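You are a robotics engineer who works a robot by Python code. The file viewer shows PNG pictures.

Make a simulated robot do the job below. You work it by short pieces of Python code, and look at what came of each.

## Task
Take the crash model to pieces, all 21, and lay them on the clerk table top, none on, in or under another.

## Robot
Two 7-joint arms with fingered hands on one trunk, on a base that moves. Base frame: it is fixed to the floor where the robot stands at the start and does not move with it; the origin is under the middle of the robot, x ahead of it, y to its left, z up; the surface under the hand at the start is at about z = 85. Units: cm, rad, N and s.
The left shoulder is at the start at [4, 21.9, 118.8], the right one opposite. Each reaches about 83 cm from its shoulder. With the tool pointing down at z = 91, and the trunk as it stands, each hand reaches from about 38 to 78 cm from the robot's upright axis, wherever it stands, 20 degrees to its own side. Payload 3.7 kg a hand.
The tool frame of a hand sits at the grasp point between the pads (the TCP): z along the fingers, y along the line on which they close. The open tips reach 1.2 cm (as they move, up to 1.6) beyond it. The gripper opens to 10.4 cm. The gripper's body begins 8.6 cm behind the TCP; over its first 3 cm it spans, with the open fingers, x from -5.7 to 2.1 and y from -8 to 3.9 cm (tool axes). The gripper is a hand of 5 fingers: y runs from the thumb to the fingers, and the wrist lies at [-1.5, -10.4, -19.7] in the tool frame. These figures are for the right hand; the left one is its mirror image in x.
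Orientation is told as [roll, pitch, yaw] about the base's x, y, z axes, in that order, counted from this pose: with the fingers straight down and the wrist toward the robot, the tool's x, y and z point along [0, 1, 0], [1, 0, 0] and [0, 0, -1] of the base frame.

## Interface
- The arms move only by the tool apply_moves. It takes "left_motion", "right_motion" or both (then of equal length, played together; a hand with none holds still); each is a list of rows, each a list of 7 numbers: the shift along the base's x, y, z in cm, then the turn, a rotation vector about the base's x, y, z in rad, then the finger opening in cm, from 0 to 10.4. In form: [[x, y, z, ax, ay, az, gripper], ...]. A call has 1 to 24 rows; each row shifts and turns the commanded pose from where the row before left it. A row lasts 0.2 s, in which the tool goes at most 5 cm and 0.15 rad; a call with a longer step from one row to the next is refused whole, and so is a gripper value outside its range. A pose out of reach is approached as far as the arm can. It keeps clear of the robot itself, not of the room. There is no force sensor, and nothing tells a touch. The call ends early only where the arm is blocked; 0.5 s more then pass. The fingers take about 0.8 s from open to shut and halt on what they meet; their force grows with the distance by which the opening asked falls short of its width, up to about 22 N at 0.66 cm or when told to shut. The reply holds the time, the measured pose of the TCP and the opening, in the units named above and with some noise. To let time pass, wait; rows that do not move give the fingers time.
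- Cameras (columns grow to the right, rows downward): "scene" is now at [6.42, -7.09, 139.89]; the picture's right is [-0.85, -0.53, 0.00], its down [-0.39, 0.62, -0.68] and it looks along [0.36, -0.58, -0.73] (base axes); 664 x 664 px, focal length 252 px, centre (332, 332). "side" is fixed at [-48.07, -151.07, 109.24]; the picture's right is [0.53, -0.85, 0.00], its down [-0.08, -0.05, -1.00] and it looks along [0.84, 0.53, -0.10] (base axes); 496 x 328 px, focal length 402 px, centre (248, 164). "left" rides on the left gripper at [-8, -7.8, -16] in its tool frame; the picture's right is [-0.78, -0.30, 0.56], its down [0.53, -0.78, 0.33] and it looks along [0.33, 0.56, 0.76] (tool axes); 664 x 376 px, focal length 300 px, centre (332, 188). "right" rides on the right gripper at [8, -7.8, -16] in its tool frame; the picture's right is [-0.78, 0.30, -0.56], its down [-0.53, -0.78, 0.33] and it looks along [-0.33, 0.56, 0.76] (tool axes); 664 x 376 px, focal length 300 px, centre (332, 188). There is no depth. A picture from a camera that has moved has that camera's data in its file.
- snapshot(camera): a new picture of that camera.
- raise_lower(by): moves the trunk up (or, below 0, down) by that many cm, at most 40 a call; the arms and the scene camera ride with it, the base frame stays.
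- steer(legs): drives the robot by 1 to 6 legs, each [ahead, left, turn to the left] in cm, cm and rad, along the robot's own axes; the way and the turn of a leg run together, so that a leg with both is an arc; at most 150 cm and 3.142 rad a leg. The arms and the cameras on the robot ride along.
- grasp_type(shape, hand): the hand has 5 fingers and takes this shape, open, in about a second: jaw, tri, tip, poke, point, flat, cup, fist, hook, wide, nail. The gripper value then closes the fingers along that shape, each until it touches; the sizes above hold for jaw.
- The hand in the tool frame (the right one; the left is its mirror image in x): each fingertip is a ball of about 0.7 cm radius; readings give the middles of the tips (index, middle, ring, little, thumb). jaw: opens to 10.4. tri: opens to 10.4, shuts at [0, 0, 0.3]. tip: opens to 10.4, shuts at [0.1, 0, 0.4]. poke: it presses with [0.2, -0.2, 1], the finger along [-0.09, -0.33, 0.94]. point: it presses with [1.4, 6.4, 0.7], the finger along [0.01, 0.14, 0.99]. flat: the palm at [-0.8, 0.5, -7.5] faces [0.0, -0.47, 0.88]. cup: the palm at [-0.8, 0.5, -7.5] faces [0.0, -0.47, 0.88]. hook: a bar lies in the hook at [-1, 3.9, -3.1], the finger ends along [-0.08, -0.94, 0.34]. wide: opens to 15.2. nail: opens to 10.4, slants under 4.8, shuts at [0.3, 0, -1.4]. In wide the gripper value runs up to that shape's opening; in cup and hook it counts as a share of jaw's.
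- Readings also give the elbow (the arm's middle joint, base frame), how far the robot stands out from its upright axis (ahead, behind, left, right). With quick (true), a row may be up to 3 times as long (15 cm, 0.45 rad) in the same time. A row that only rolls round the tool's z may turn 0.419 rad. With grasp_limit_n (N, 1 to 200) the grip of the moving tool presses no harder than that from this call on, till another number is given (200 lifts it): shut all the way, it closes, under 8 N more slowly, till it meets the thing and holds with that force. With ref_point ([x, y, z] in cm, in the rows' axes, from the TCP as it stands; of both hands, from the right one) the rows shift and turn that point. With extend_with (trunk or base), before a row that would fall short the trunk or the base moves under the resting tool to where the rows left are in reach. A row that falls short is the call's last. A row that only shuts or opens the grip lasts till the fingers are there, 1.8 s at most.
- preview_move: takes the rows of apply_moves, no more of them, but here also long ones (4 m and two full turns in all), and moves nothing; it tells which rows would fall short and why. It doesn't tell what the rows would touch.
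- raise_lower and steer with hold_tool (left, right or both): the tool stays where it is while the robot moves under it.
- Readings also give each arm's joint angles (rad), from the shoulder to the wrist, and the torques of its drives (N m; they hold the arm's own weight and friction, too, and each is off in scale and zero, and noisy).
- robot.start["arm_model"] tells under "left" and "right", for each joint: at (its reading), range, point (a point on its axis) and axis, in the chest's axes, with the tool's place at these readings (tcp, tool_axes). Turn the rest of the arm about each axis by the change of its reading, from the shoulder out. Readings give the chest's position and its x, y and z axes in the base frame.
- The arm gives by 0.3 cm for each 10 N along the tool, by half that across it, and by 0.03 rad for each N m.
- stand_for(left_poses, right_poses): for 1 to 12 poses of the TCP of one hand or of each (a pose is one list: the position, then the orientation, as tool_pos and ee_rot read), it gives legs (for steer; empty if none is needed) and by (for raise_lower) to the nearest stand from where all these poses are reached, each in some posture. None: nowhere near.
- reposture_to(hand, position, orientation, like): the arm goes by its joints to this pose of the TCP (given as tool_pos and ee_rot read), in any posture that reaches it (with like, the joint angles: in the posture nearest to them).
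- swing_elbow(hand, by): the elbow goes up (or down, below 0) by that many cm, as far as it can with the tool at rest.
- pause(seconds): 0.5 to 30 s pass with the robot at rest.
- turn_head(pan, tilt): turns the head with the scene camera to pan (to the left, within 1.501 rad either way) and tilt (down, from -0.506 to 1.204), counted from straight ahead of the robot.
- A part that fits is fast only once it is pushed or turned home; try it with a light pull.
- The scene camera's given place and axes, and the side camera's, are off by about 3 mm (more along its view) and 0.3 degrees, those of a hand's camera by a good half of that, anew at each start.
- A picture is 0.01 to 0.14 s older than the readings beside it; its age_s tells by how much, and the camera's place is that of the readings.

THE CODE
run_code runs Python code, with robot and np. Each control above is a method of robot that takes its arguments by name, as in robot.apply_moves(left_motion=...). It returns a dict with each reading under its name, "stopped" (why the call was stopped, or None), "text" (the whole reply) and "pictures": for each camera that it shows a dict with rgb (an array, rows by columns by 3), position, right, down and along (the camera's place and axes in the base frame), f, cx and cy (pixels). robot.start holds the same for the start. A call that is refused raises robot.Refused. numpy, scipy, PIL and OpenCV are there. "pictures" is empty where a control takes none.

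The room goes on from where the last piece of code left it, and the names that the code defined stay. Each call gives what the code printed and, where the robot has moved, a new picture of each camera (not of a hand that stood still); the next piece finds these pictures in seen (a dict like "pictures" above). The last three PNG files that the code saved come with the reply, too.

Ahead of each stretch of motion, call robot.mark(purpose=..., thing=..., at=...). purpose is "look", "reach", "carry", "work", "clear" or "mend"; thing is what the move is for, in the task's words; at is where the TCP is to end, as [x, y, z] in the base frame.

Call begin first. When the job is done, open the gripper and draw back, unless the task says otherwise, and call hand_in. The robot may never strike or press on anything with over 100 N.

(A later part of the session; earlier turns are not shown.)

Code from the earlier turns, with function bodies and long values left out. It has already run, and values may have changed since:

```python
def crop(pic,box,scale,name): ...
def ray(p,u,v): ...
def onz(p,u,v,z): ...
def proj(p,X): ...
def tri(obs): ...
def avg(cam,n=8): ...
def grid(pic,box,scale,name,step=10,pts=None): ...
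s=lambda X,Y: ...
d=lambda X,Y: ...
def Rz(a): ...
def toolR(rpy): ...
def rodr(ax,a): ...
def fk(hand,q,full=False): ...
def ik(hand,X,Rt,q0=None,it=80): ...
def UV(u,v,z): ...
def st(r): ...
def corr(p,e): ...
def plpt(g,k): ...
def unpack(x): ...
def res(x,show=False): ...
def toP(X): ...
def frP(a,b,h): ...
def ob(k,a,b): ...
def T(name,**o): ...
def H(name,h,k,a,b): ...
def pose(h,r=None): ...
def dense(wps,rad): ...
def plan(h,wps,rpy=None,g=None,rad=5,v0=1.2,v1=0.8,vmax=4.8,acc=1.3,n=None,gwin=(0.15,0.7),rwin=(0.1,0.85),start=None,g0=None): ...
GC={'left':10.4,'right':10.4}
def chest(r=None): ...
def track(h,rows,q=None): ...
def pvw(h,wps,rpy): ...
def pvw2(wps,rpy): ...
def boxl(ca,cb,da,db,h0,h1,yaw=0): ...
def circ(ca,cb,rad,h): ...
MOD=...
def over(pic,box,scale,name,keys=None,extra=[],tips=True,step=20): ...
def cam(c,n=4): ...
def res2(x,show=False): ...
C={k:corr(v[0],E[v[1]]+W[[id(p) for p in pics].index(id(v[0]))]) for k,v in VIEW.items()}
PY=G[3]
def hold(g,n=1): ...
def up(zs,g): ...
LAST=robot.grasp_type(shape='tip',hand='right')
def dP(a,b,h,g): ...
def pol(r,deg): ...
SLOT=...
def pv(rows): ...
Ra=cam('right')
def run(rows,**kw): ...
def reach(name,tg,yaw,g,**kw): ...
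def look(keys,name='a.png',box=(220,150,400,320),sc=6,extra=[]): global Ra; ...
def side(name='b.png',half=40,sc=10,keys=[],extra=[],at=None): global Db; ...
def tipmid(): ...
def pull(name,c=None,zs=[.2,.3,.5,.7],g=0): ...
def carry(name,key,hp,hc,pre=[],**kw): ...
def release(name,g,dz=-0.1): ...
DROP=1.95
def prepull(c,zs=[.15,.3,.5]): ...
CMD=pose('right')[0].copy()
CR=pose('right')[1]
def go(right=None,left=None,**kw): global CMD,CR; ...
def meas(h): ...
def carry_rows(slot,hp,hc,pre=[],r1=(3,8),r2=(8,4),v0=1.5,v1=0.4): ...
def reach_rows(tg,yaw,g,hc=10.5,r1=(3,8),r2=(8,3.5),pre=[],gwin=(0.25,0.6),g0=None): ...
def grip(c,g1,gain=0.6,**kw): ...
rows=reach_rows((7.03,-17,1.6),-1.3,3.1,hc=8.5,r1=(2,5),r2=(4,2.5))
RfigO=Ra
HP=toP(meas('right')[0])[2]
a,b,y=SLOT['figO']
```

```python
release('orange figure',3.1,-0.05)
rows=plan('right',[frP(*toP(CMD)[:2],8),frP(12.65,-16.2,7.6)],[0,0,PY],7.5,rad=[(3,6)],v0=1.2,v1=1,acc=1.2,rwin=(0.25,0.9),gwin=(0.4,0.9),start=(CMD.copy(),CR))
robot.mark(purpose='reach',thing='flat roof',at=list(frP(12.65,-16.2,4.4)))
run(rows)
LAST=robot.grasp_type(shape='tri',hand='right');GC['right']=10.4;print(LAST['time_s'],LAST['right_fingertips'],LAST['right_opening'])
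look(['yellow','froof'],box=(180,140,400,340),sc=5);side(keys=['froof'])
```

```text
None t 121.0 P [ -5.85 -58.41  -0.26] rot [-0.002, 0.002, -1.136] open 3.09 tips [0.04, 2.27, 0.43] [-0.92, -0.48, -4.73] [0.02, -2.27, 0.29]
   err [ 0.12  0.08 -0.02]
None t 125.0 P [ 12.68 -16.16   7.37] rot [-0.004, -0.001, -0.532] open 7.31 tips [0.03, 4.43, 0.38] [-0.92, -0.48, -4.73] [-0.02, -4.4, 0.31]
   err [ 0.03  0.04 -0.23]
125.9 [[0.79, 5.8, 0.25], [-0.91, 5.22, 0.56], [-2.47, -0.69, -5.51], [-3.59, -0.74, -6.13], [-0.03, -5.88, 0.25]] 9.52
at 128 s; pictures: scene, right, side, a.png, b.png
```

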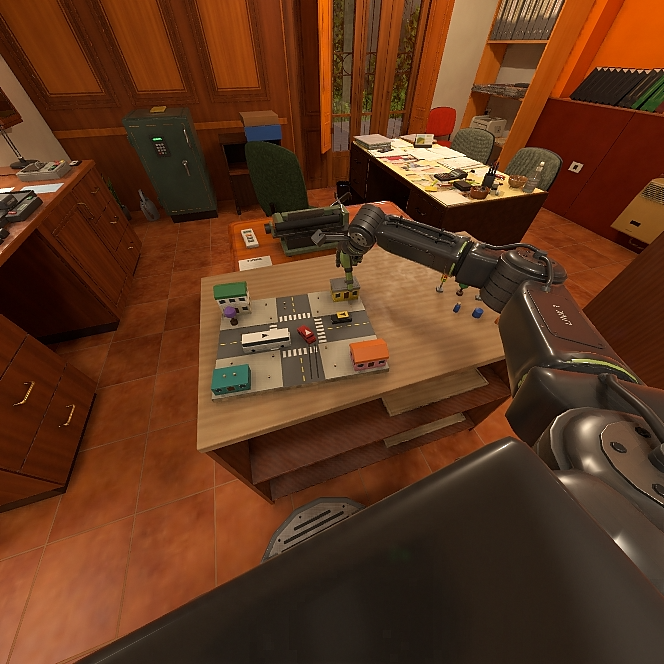

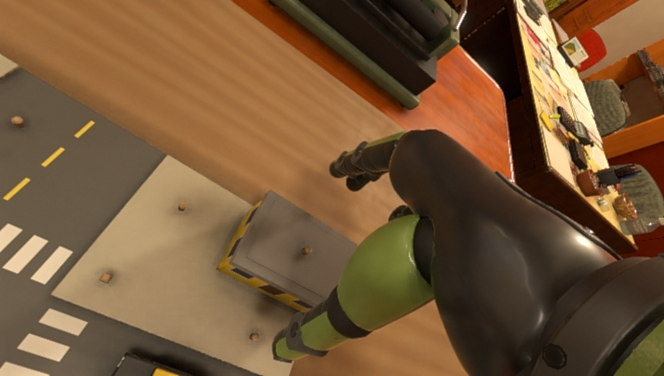

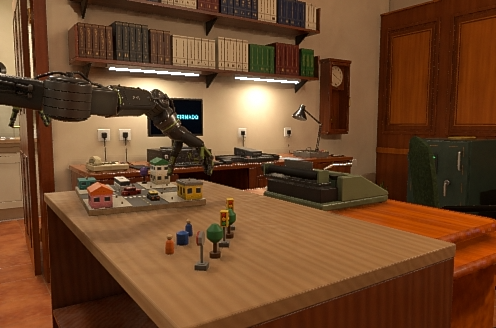

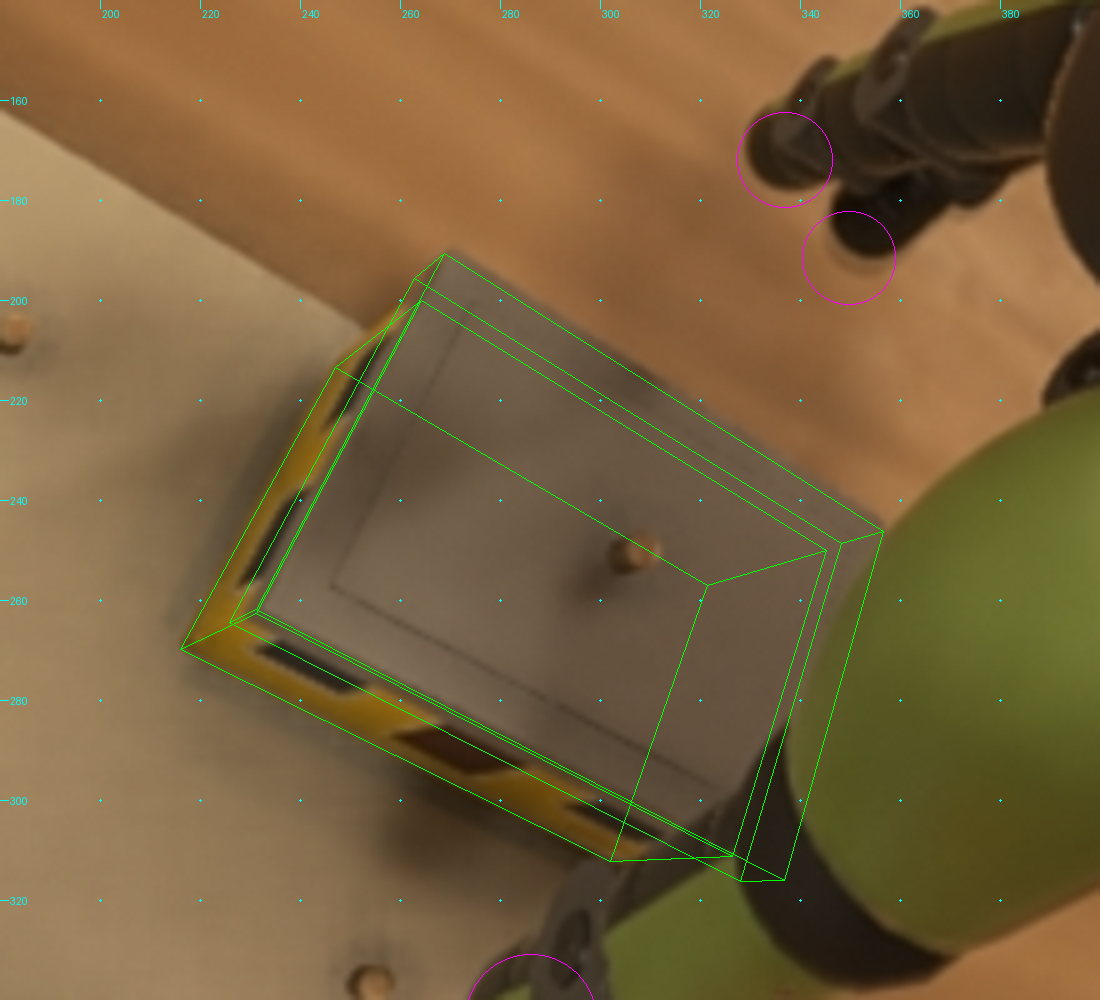

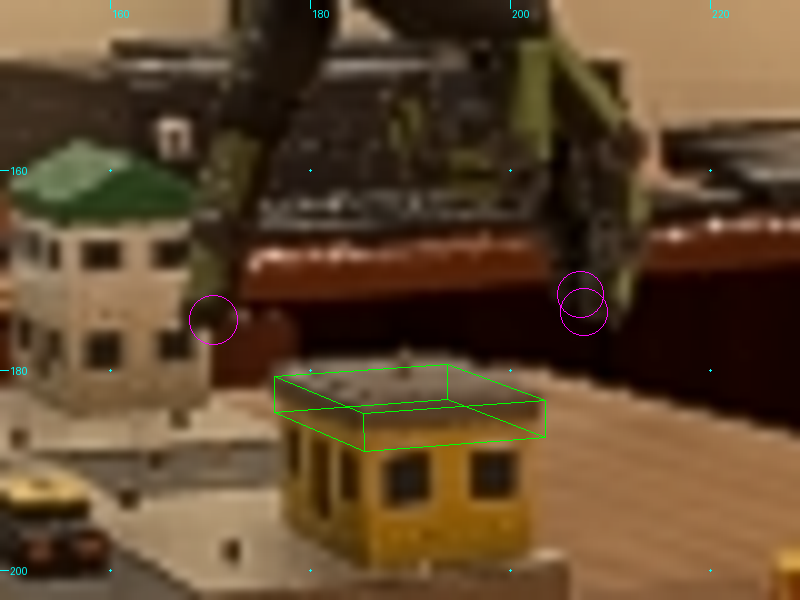

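```python
Rroof=cam('right');Db=cam('side')
over(Db,(165,170,215,210),20,'a.png',['plate','yellow','froof'],tips=False)
over(RfigO,(150,80,360,280),5,'b.png',['yellow','froof'],tips=False)
over(Rroof,(205,180,345,320),8,'c.png',[],tips=False)
print(Db['position'],Db['down'],C['d']['position'],C['d']['down'])
```

```text
[ -47.66 -150.93  109.2 ] [-0.09 -0.05 -0.99] [ -47.66 -150.93  109.2 ] [-0.09 -0.06 -0.99]
at 131 s; pictures: a.png, b.png, c.png
```

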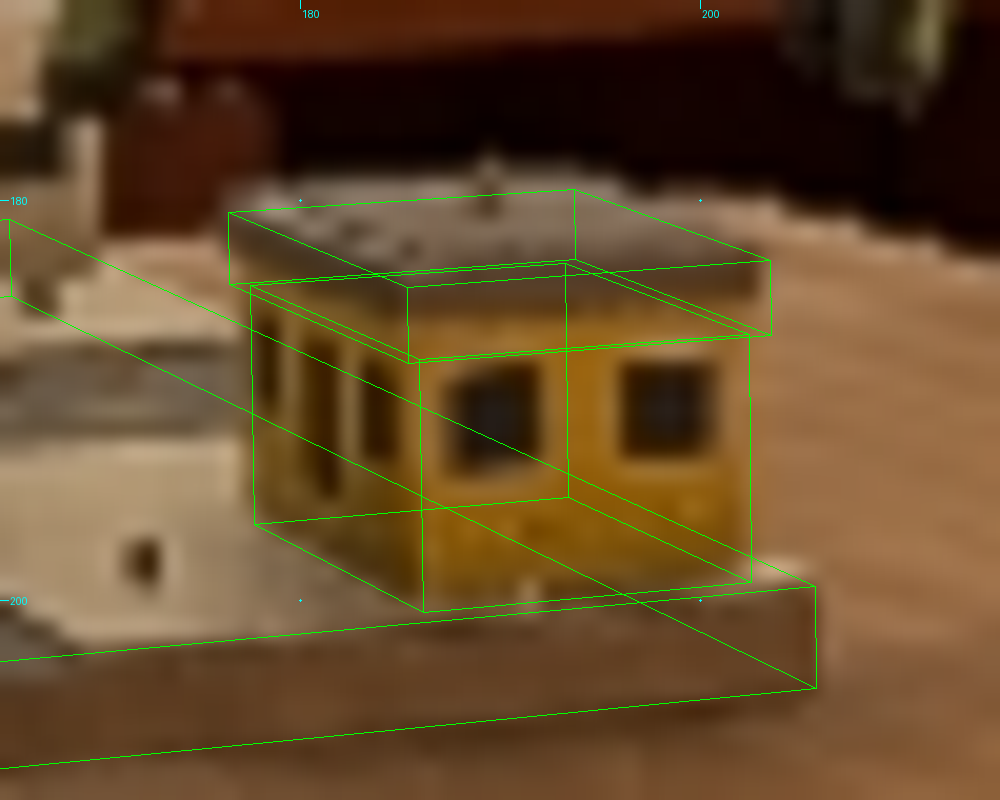

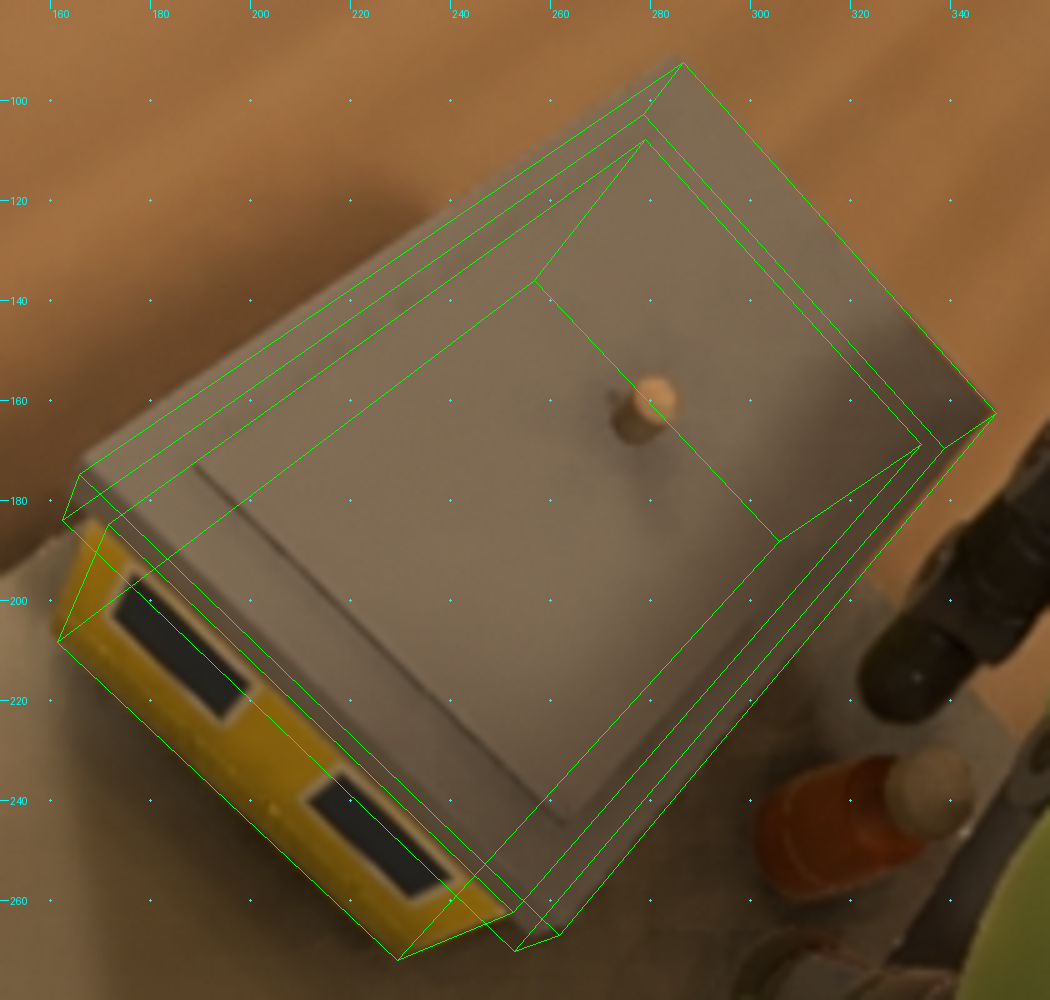

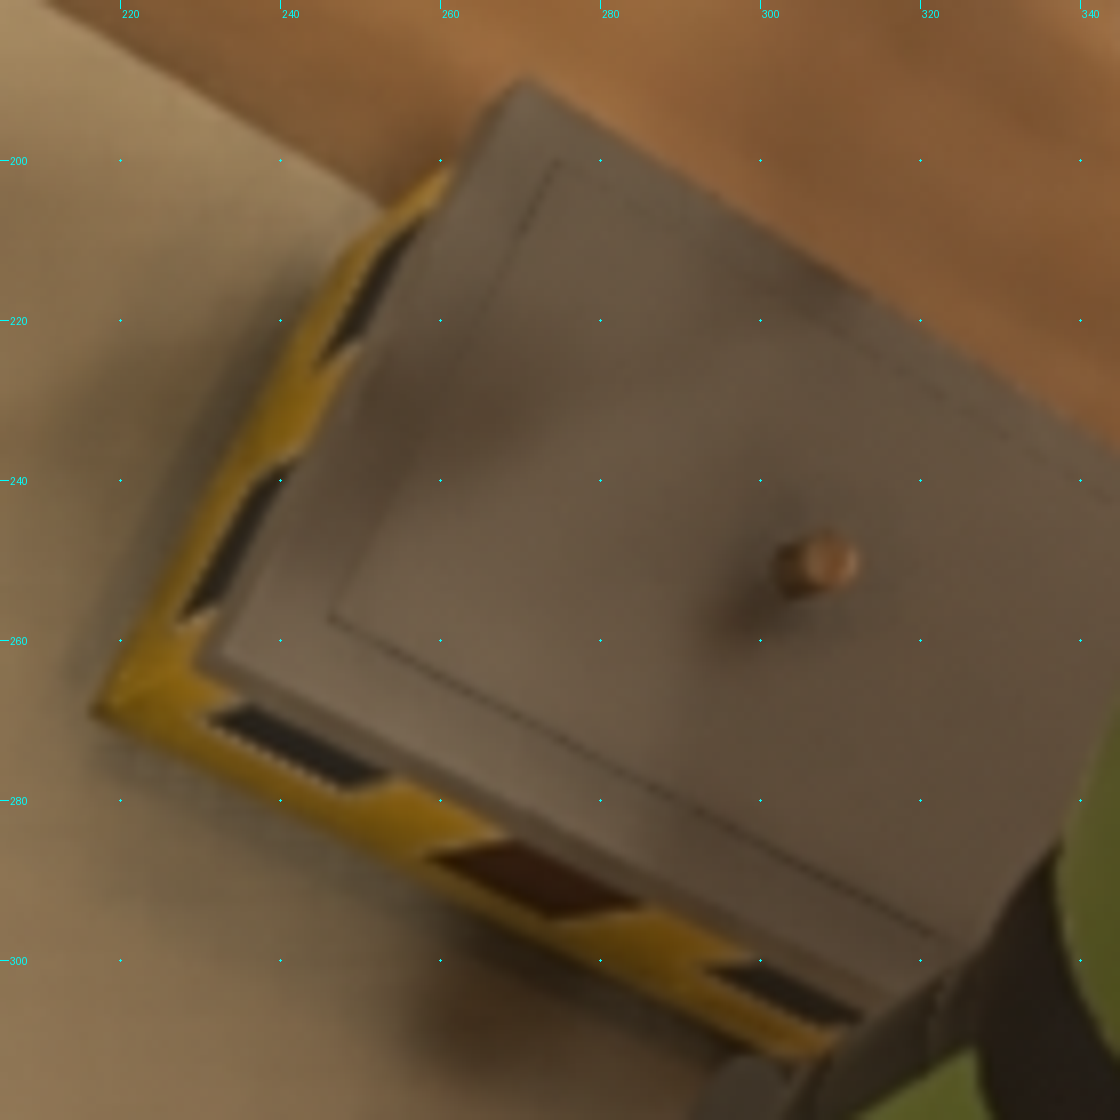

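```python
MOD['yellow']=boxl(12.7,-16.2,5,7.8,0,4.05);MOD['froof']=boxl(12.7,-16.2,5.5,8.3,4.05,4.75)
rows=plan('right',[frP(12.7,-16.2,4.65)],[0,0,PY],7.2,v0=1,v1=0.3,n=4,gwin=(0,0.7),start=(CMD.copy(),CR))
go(rows)
grip((12.7,-16.2,4.3),6.6,grasp_limit_n=16)
HP=toP(meas('right')[0])[2]
look(['froof'],'c.png',box=(180,140,400,340),sc=5)
go(pull('flat roof',None,[.2,.3,.5,.7]))
look(['yellow'],box=(180,140,400,340),sc=5);side(keys=['yellow'])
```

```text
None t 134.1 P [ 12.61 -16.38   4.78] rot [-0.004, 0.0, -0.533] open 6.99 tips [0.8, 4.3, 0.38] [-0.88, 4.38, 0.28] [0.08, -4.2, 0.28]
   err [-0.09 -0.18  0.13]
corr [ 0.02  0.16 -0.17] [-0.03  0.07 -0.11]
None t 135.7 P [ 12.54 -16.19   4.55] rot [-0.004, 0.0, -0.533] open 5.03 tips [0.89, 3.3, 0.39] [-0.89, 3.35, 0.43] [0.07, -3.17, 0.29]
   err [-0.11 -0.01 -0.03]
mid [ 12.62 -16.16   4.2 ]
None t 136.9 P [ 12.46 -16.19   6.28] rot [-0.002, 0.0, -0.533] open 4.93 tips [0.89, 3.3, 0.39] [-0.89, 3.35, 0.43] [0.09, -3.23, 0.29]
   err [-0.16 -0.01  0.01]
at 137 s; pictures: scene, right, side, c.png, a.png, b.png
```

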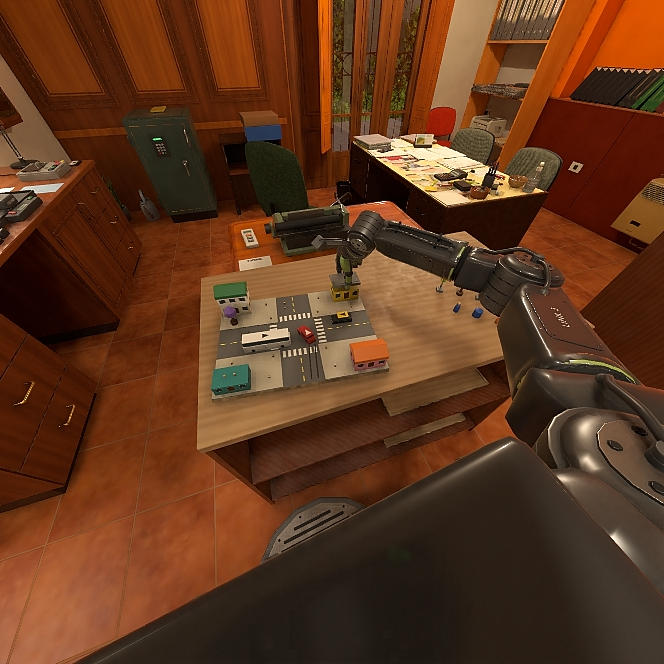

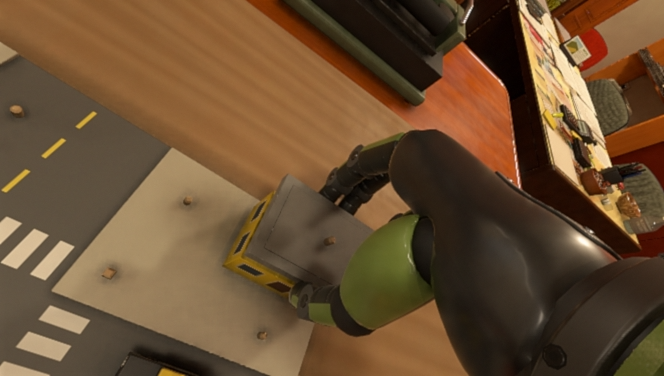

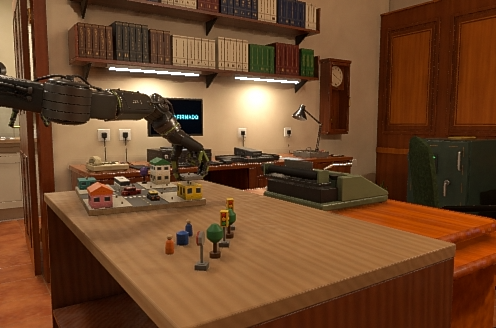

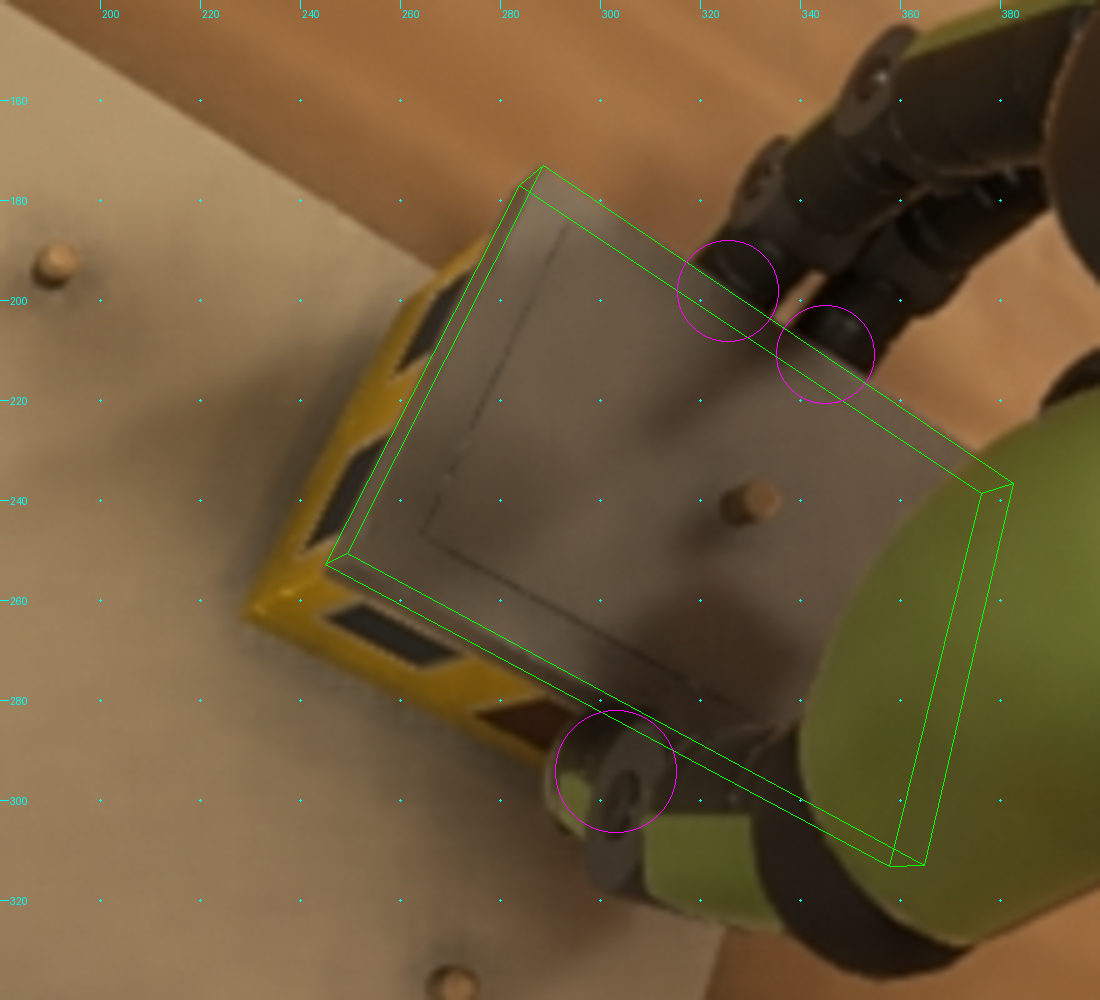

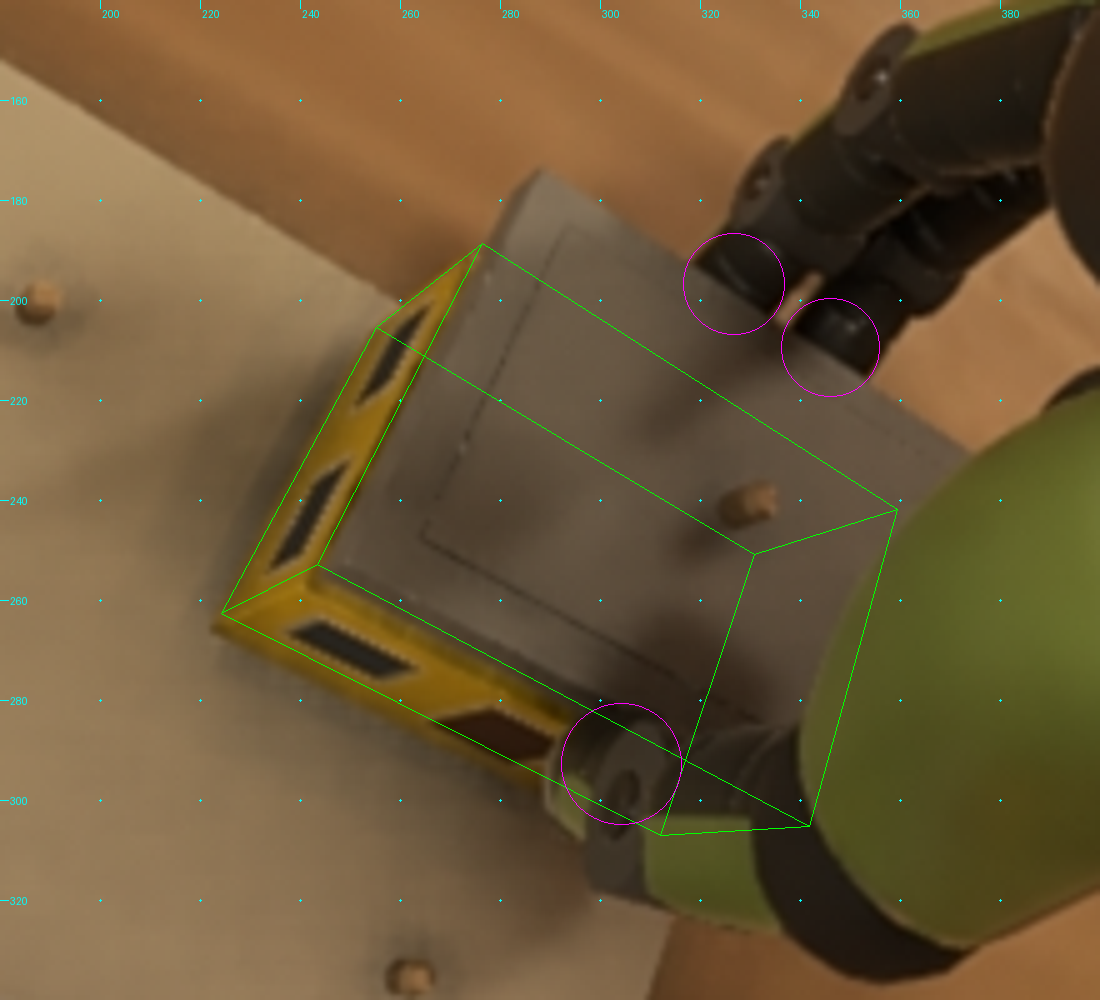

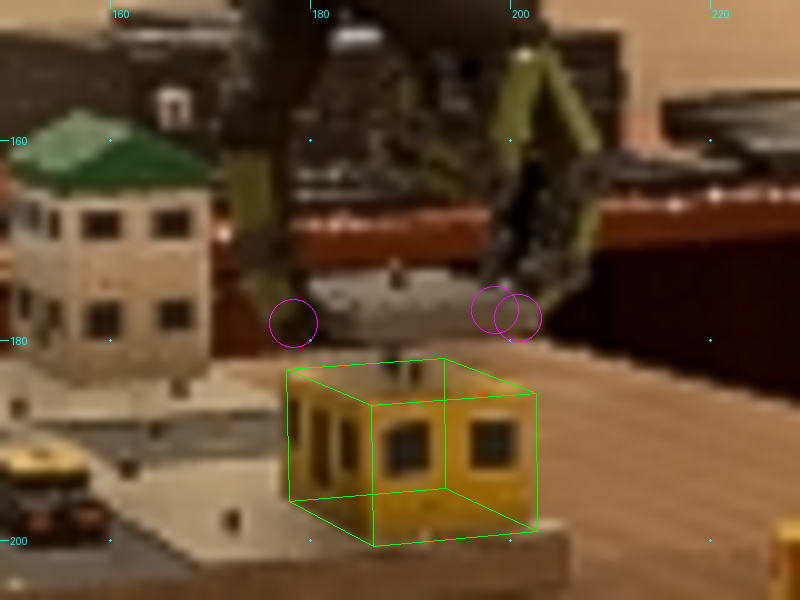

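```python
carry('flat roof','froof',-0.95,6.8,r1=(0.3,2),r2=(7,5))
a,b,y=SLOT['froof']
look([],extra=boxl(a,b,5.5,8.3,-DROP,-DROP),box=(180,140,400,340),sc=5);side(half=36,sc=12,extra=boxl(a,b,5.5,8.3,-DROP,-DROP));print(LAST['right_joint torques'])
```

```text
None t 139.0 P [ 12.95 -38.29  -0.86] rot [0.006, -0.002, -0.53] open 4.92 tips [0.87, 3.13, 0.35] [-0.89, 3.35, 0.43] [0.09, -3.23, 0.29]
   err [-0.05  0.01  0.09]
[12.46, 5.3, 6.13, 2.08, 0.0, 0.94, 0.24]
at 139 s; pictures: scene, right, side, a.png, b.png
```

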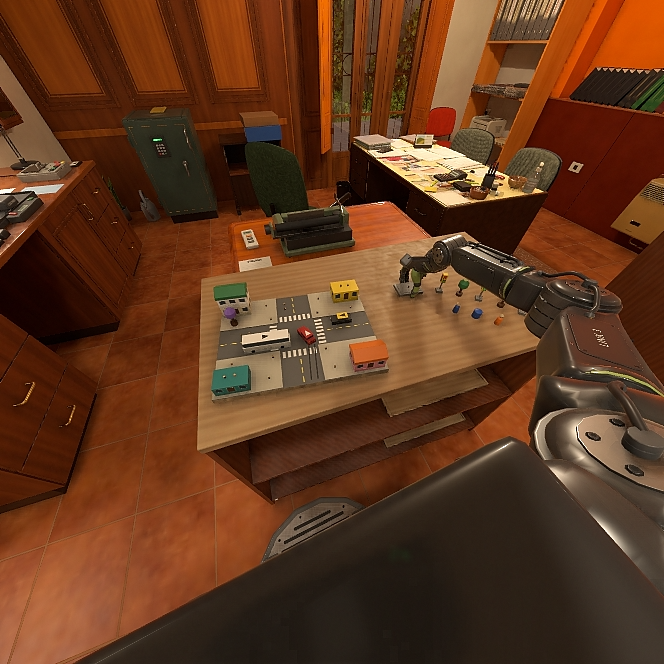

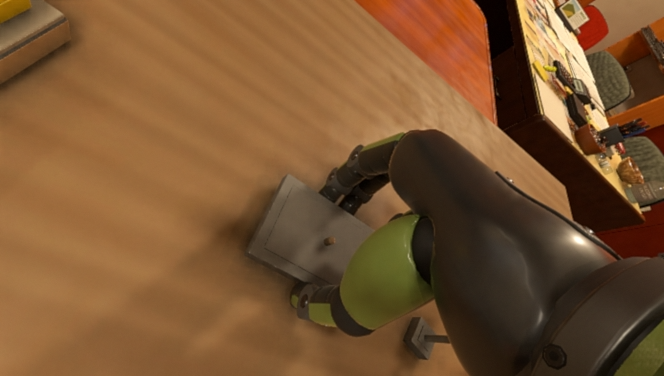

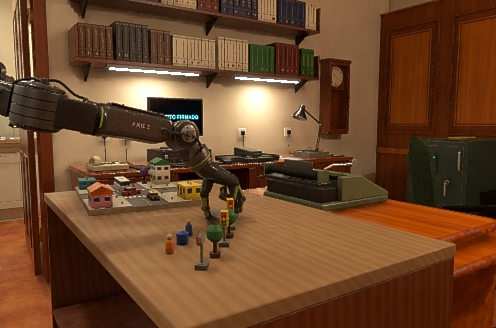

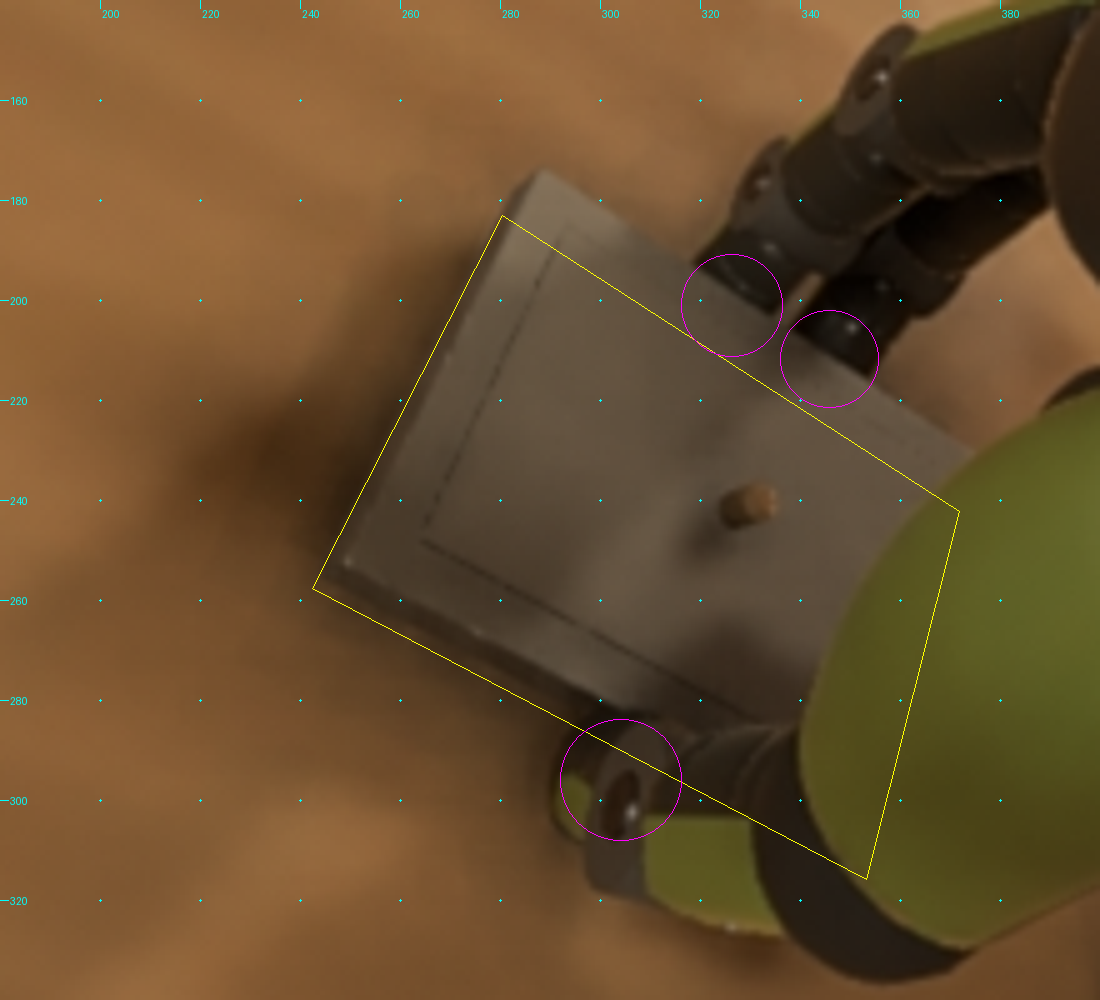

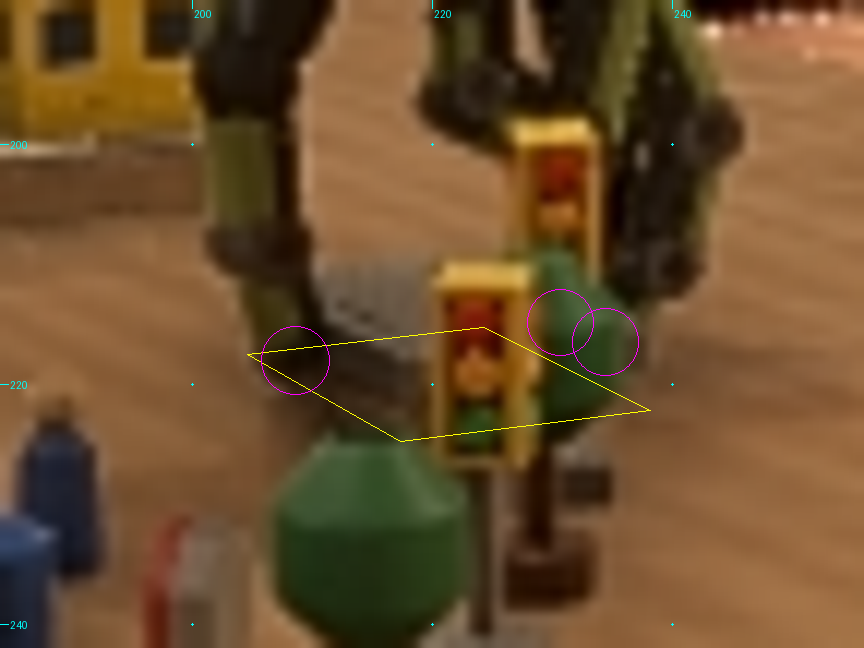

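```python
release('flat roof',7.0,-0.2)
MOD['yellow']=boxl(12.6,-16.2,5,7.8,0,4.05)
reach('yellow house',(12.6,-16.2,3.0),0,6.8,hc=7.2,r1=(4,6),r2=(3.5,1.5))
BX=(180,140,400,340)
look(['yellow'],box=BX,sc=5)
```

```text
None t 140.5 P [ 13.2  -38.13  -0.8 ] rot [0.003, -0.008, -0.532] open 7.12 tips [0.92, 4.16, 0.42] [-0.91, 4.3, 0.35] [-0.08, -4.38, 0.31]
   err [0.21 0.16 0.32]
None t 142.9 P [ 12.54 -16.14   2.83] rot [0.005, 0.006, -0.538] open 7.03 tips [0.86, 4.08, 0.36] [-0.9, 4.18, 0.35] [0.01, -4.2, 0.33]
   err [-0.06  0.06 -0.17]
at 143 s; pictures: scene, right, side, a.png
```

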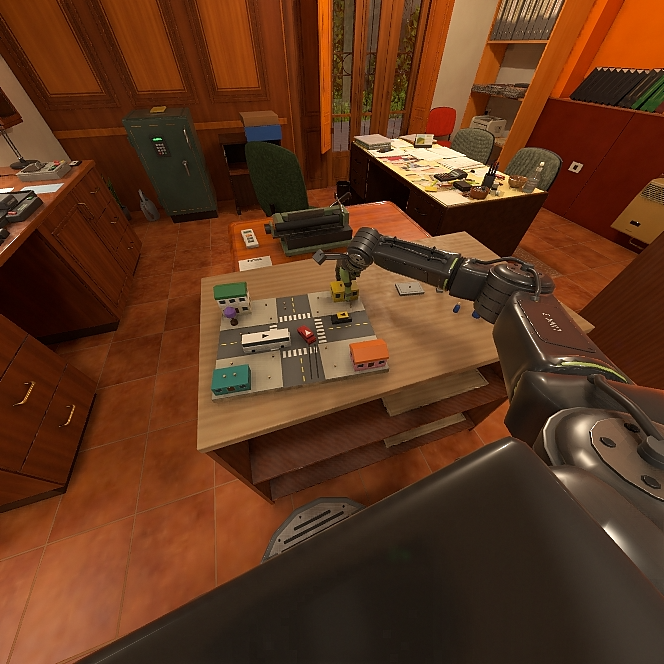

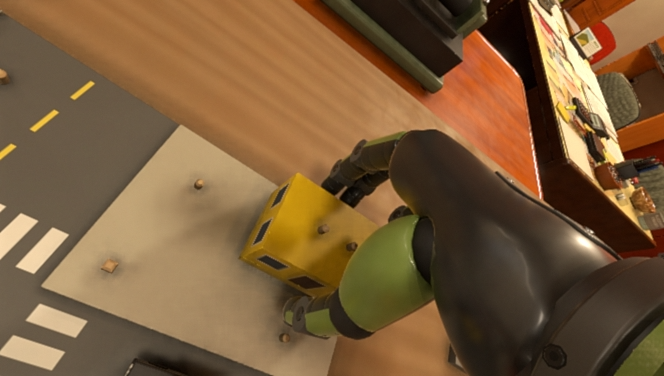

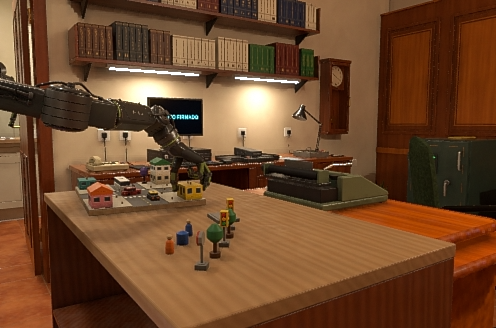

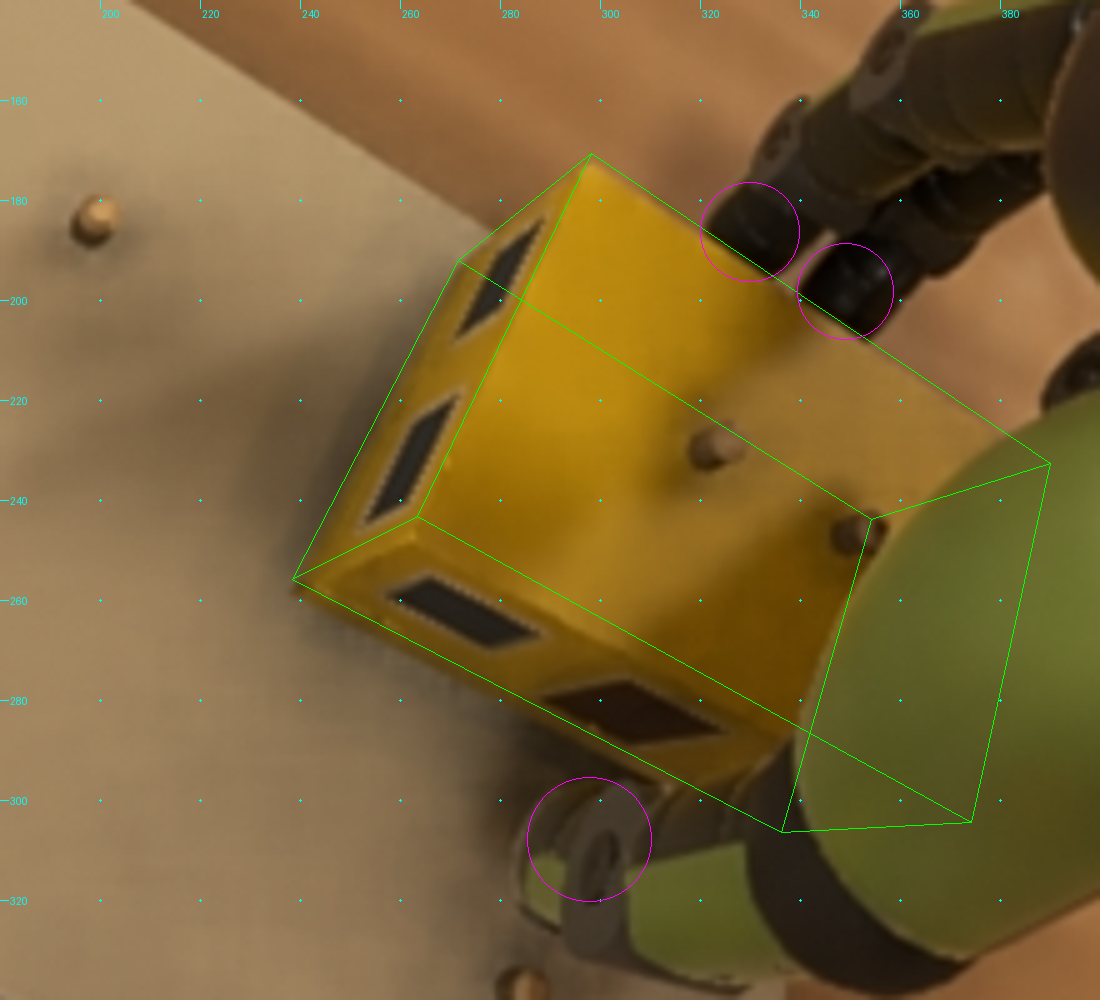

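```python
grip((12.53,-16.2,2.55),6.2,grasp_limit_n=18)
HP=toP(meas('right')[0])[2]
go(pull('yellow house',None,[.2,.3,.5,.7]))
look(['plate'],box=BX,sc=5);side(keys=['plate'])
```

```text
corr [ 0.02 -0.05  0.06] [-0.   -0.03 -0.02]
None t 145.4 P [ 12.42 -16.05   2.72] rot [0.003, 0.007, -0.536] open 4.61 tips [0.78, 3.25, 0.42] [-0.9, 3.2, 0.46] [0.02, -2.96, 0.29]
   err [-0.16  0.13 -0.23]
mid [ 12.55 -16.07   2.35]
None t 146.7 P [ 12.47 -16.3    4.45] rot [0.001, 0.006, -0.537] open 4.61 tips [0.78, 3.25, 0.42] [-0.9, 3.2, 0.46] [0.02, -2.96, 0.29]
   err [-0.06 -0.16 -0.13]
at 147 s; pictures: scene, right, side, a.png, b.png
```

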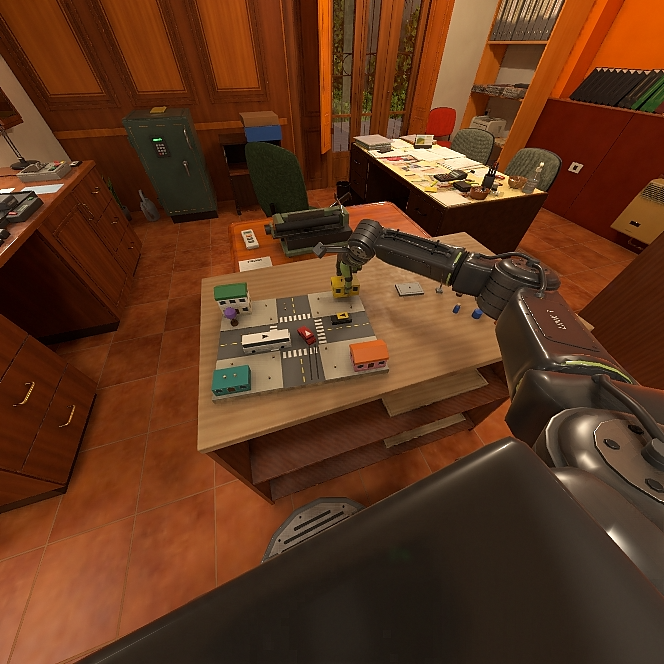

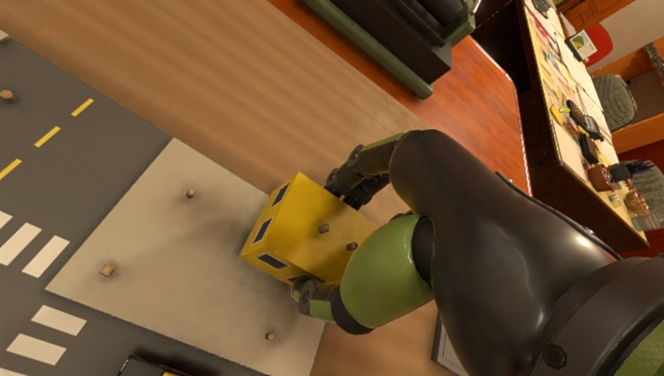

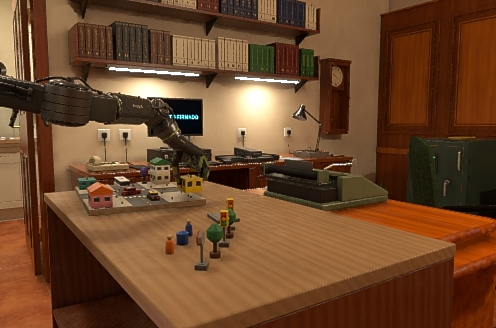

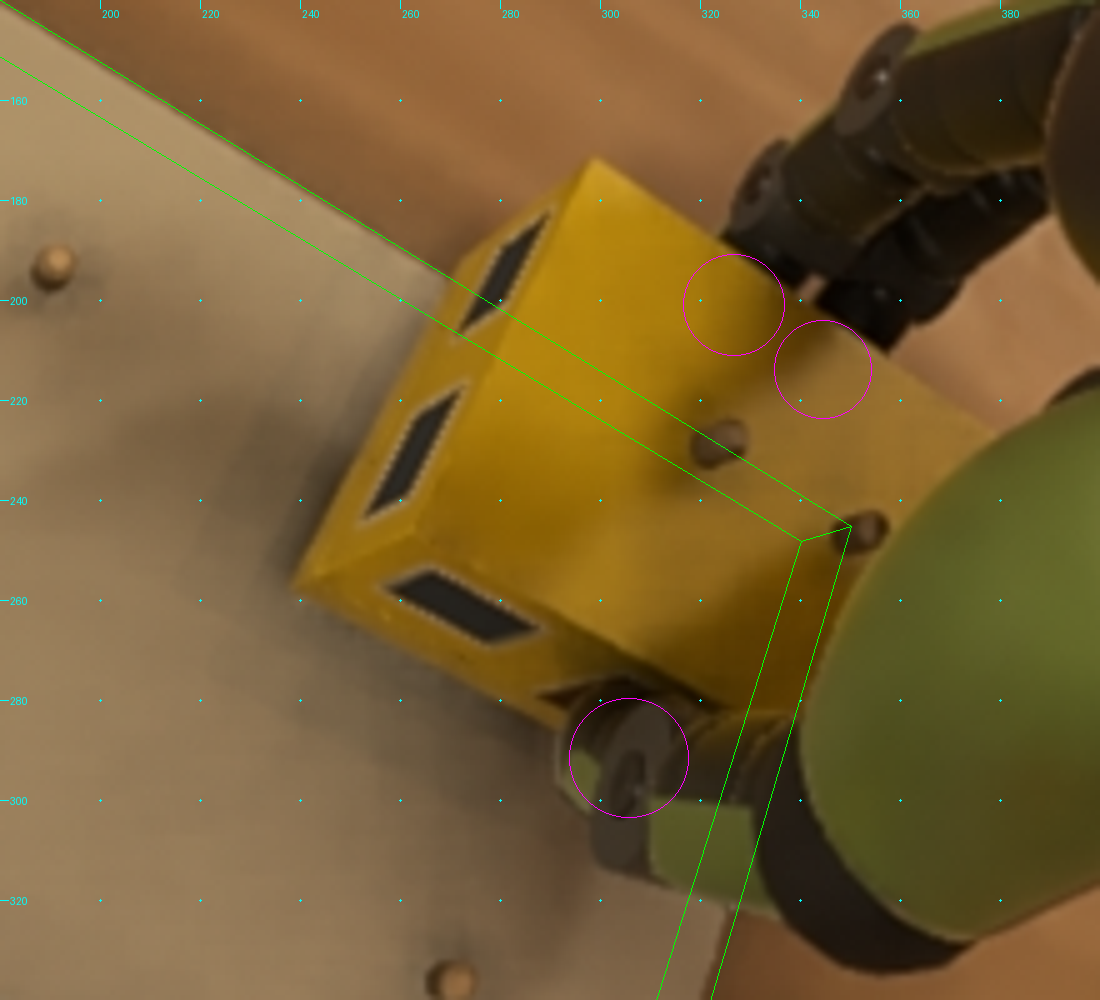

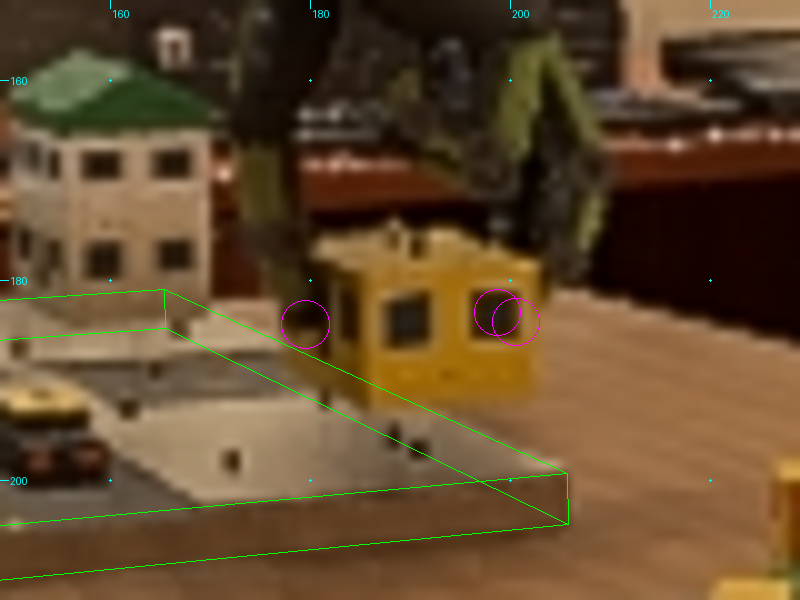

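```python
SLOT['yellow']=(4.5,-38.3,0)
carry('yellow house','yellow',HP-DROP+0.05,5.6,r1=(0.8,3),r2=(5,3))
a,b,y=SLOT['yellow']
look([],extra=boxl(a,b,5,7.8,-DROP,-DROP),box=BX,sc=5)
def gable(ca,cb,h0,h1,h2,da=5.5,db=8.3):
    L=boxl(ca,cb,da,db,h0,h1)
    for s_ in(-1,1):
        r_=np.array([ca,cb+s_*db/2,h2]);L+=[(r_,np.array([ca-da/2,cb+s_*db/2,h1])),(r_,np.array([ca+da/2,cb+s_*db/2,h1]))]
    return L+[(np.array([ca,cb-db/2,h2]),np.array([ca,cb+db/2,h2]))]
MOD['pink']=boxl(-12.6,-16.2,5,7.8,0,3.5);MOD['oroof']=gable(-12.6,-16.2,3.5,4.25,6.1)
Db=cam('side');over(Db,(80,175,125,215),22,'b.png',['pink','oroof','plate'],tips=False)
over(C['R'],(70,100,200,220),8,'c.png',['pink','oroof'],tips=False)
```

```text
None t 149.4 P [  4.7  -38.43   0.86] rot [0.001, 0.002, -0.537] open 4.56 tips [0.78, 3.25, 0.42] [-0.9, 3.2, 0.46] [0.02, -2.96, 0.29]
   err [ 0.2  -0.13  0.04]
at 149 s; pictures: scene, right, side, a.png, b.png, c.png
```

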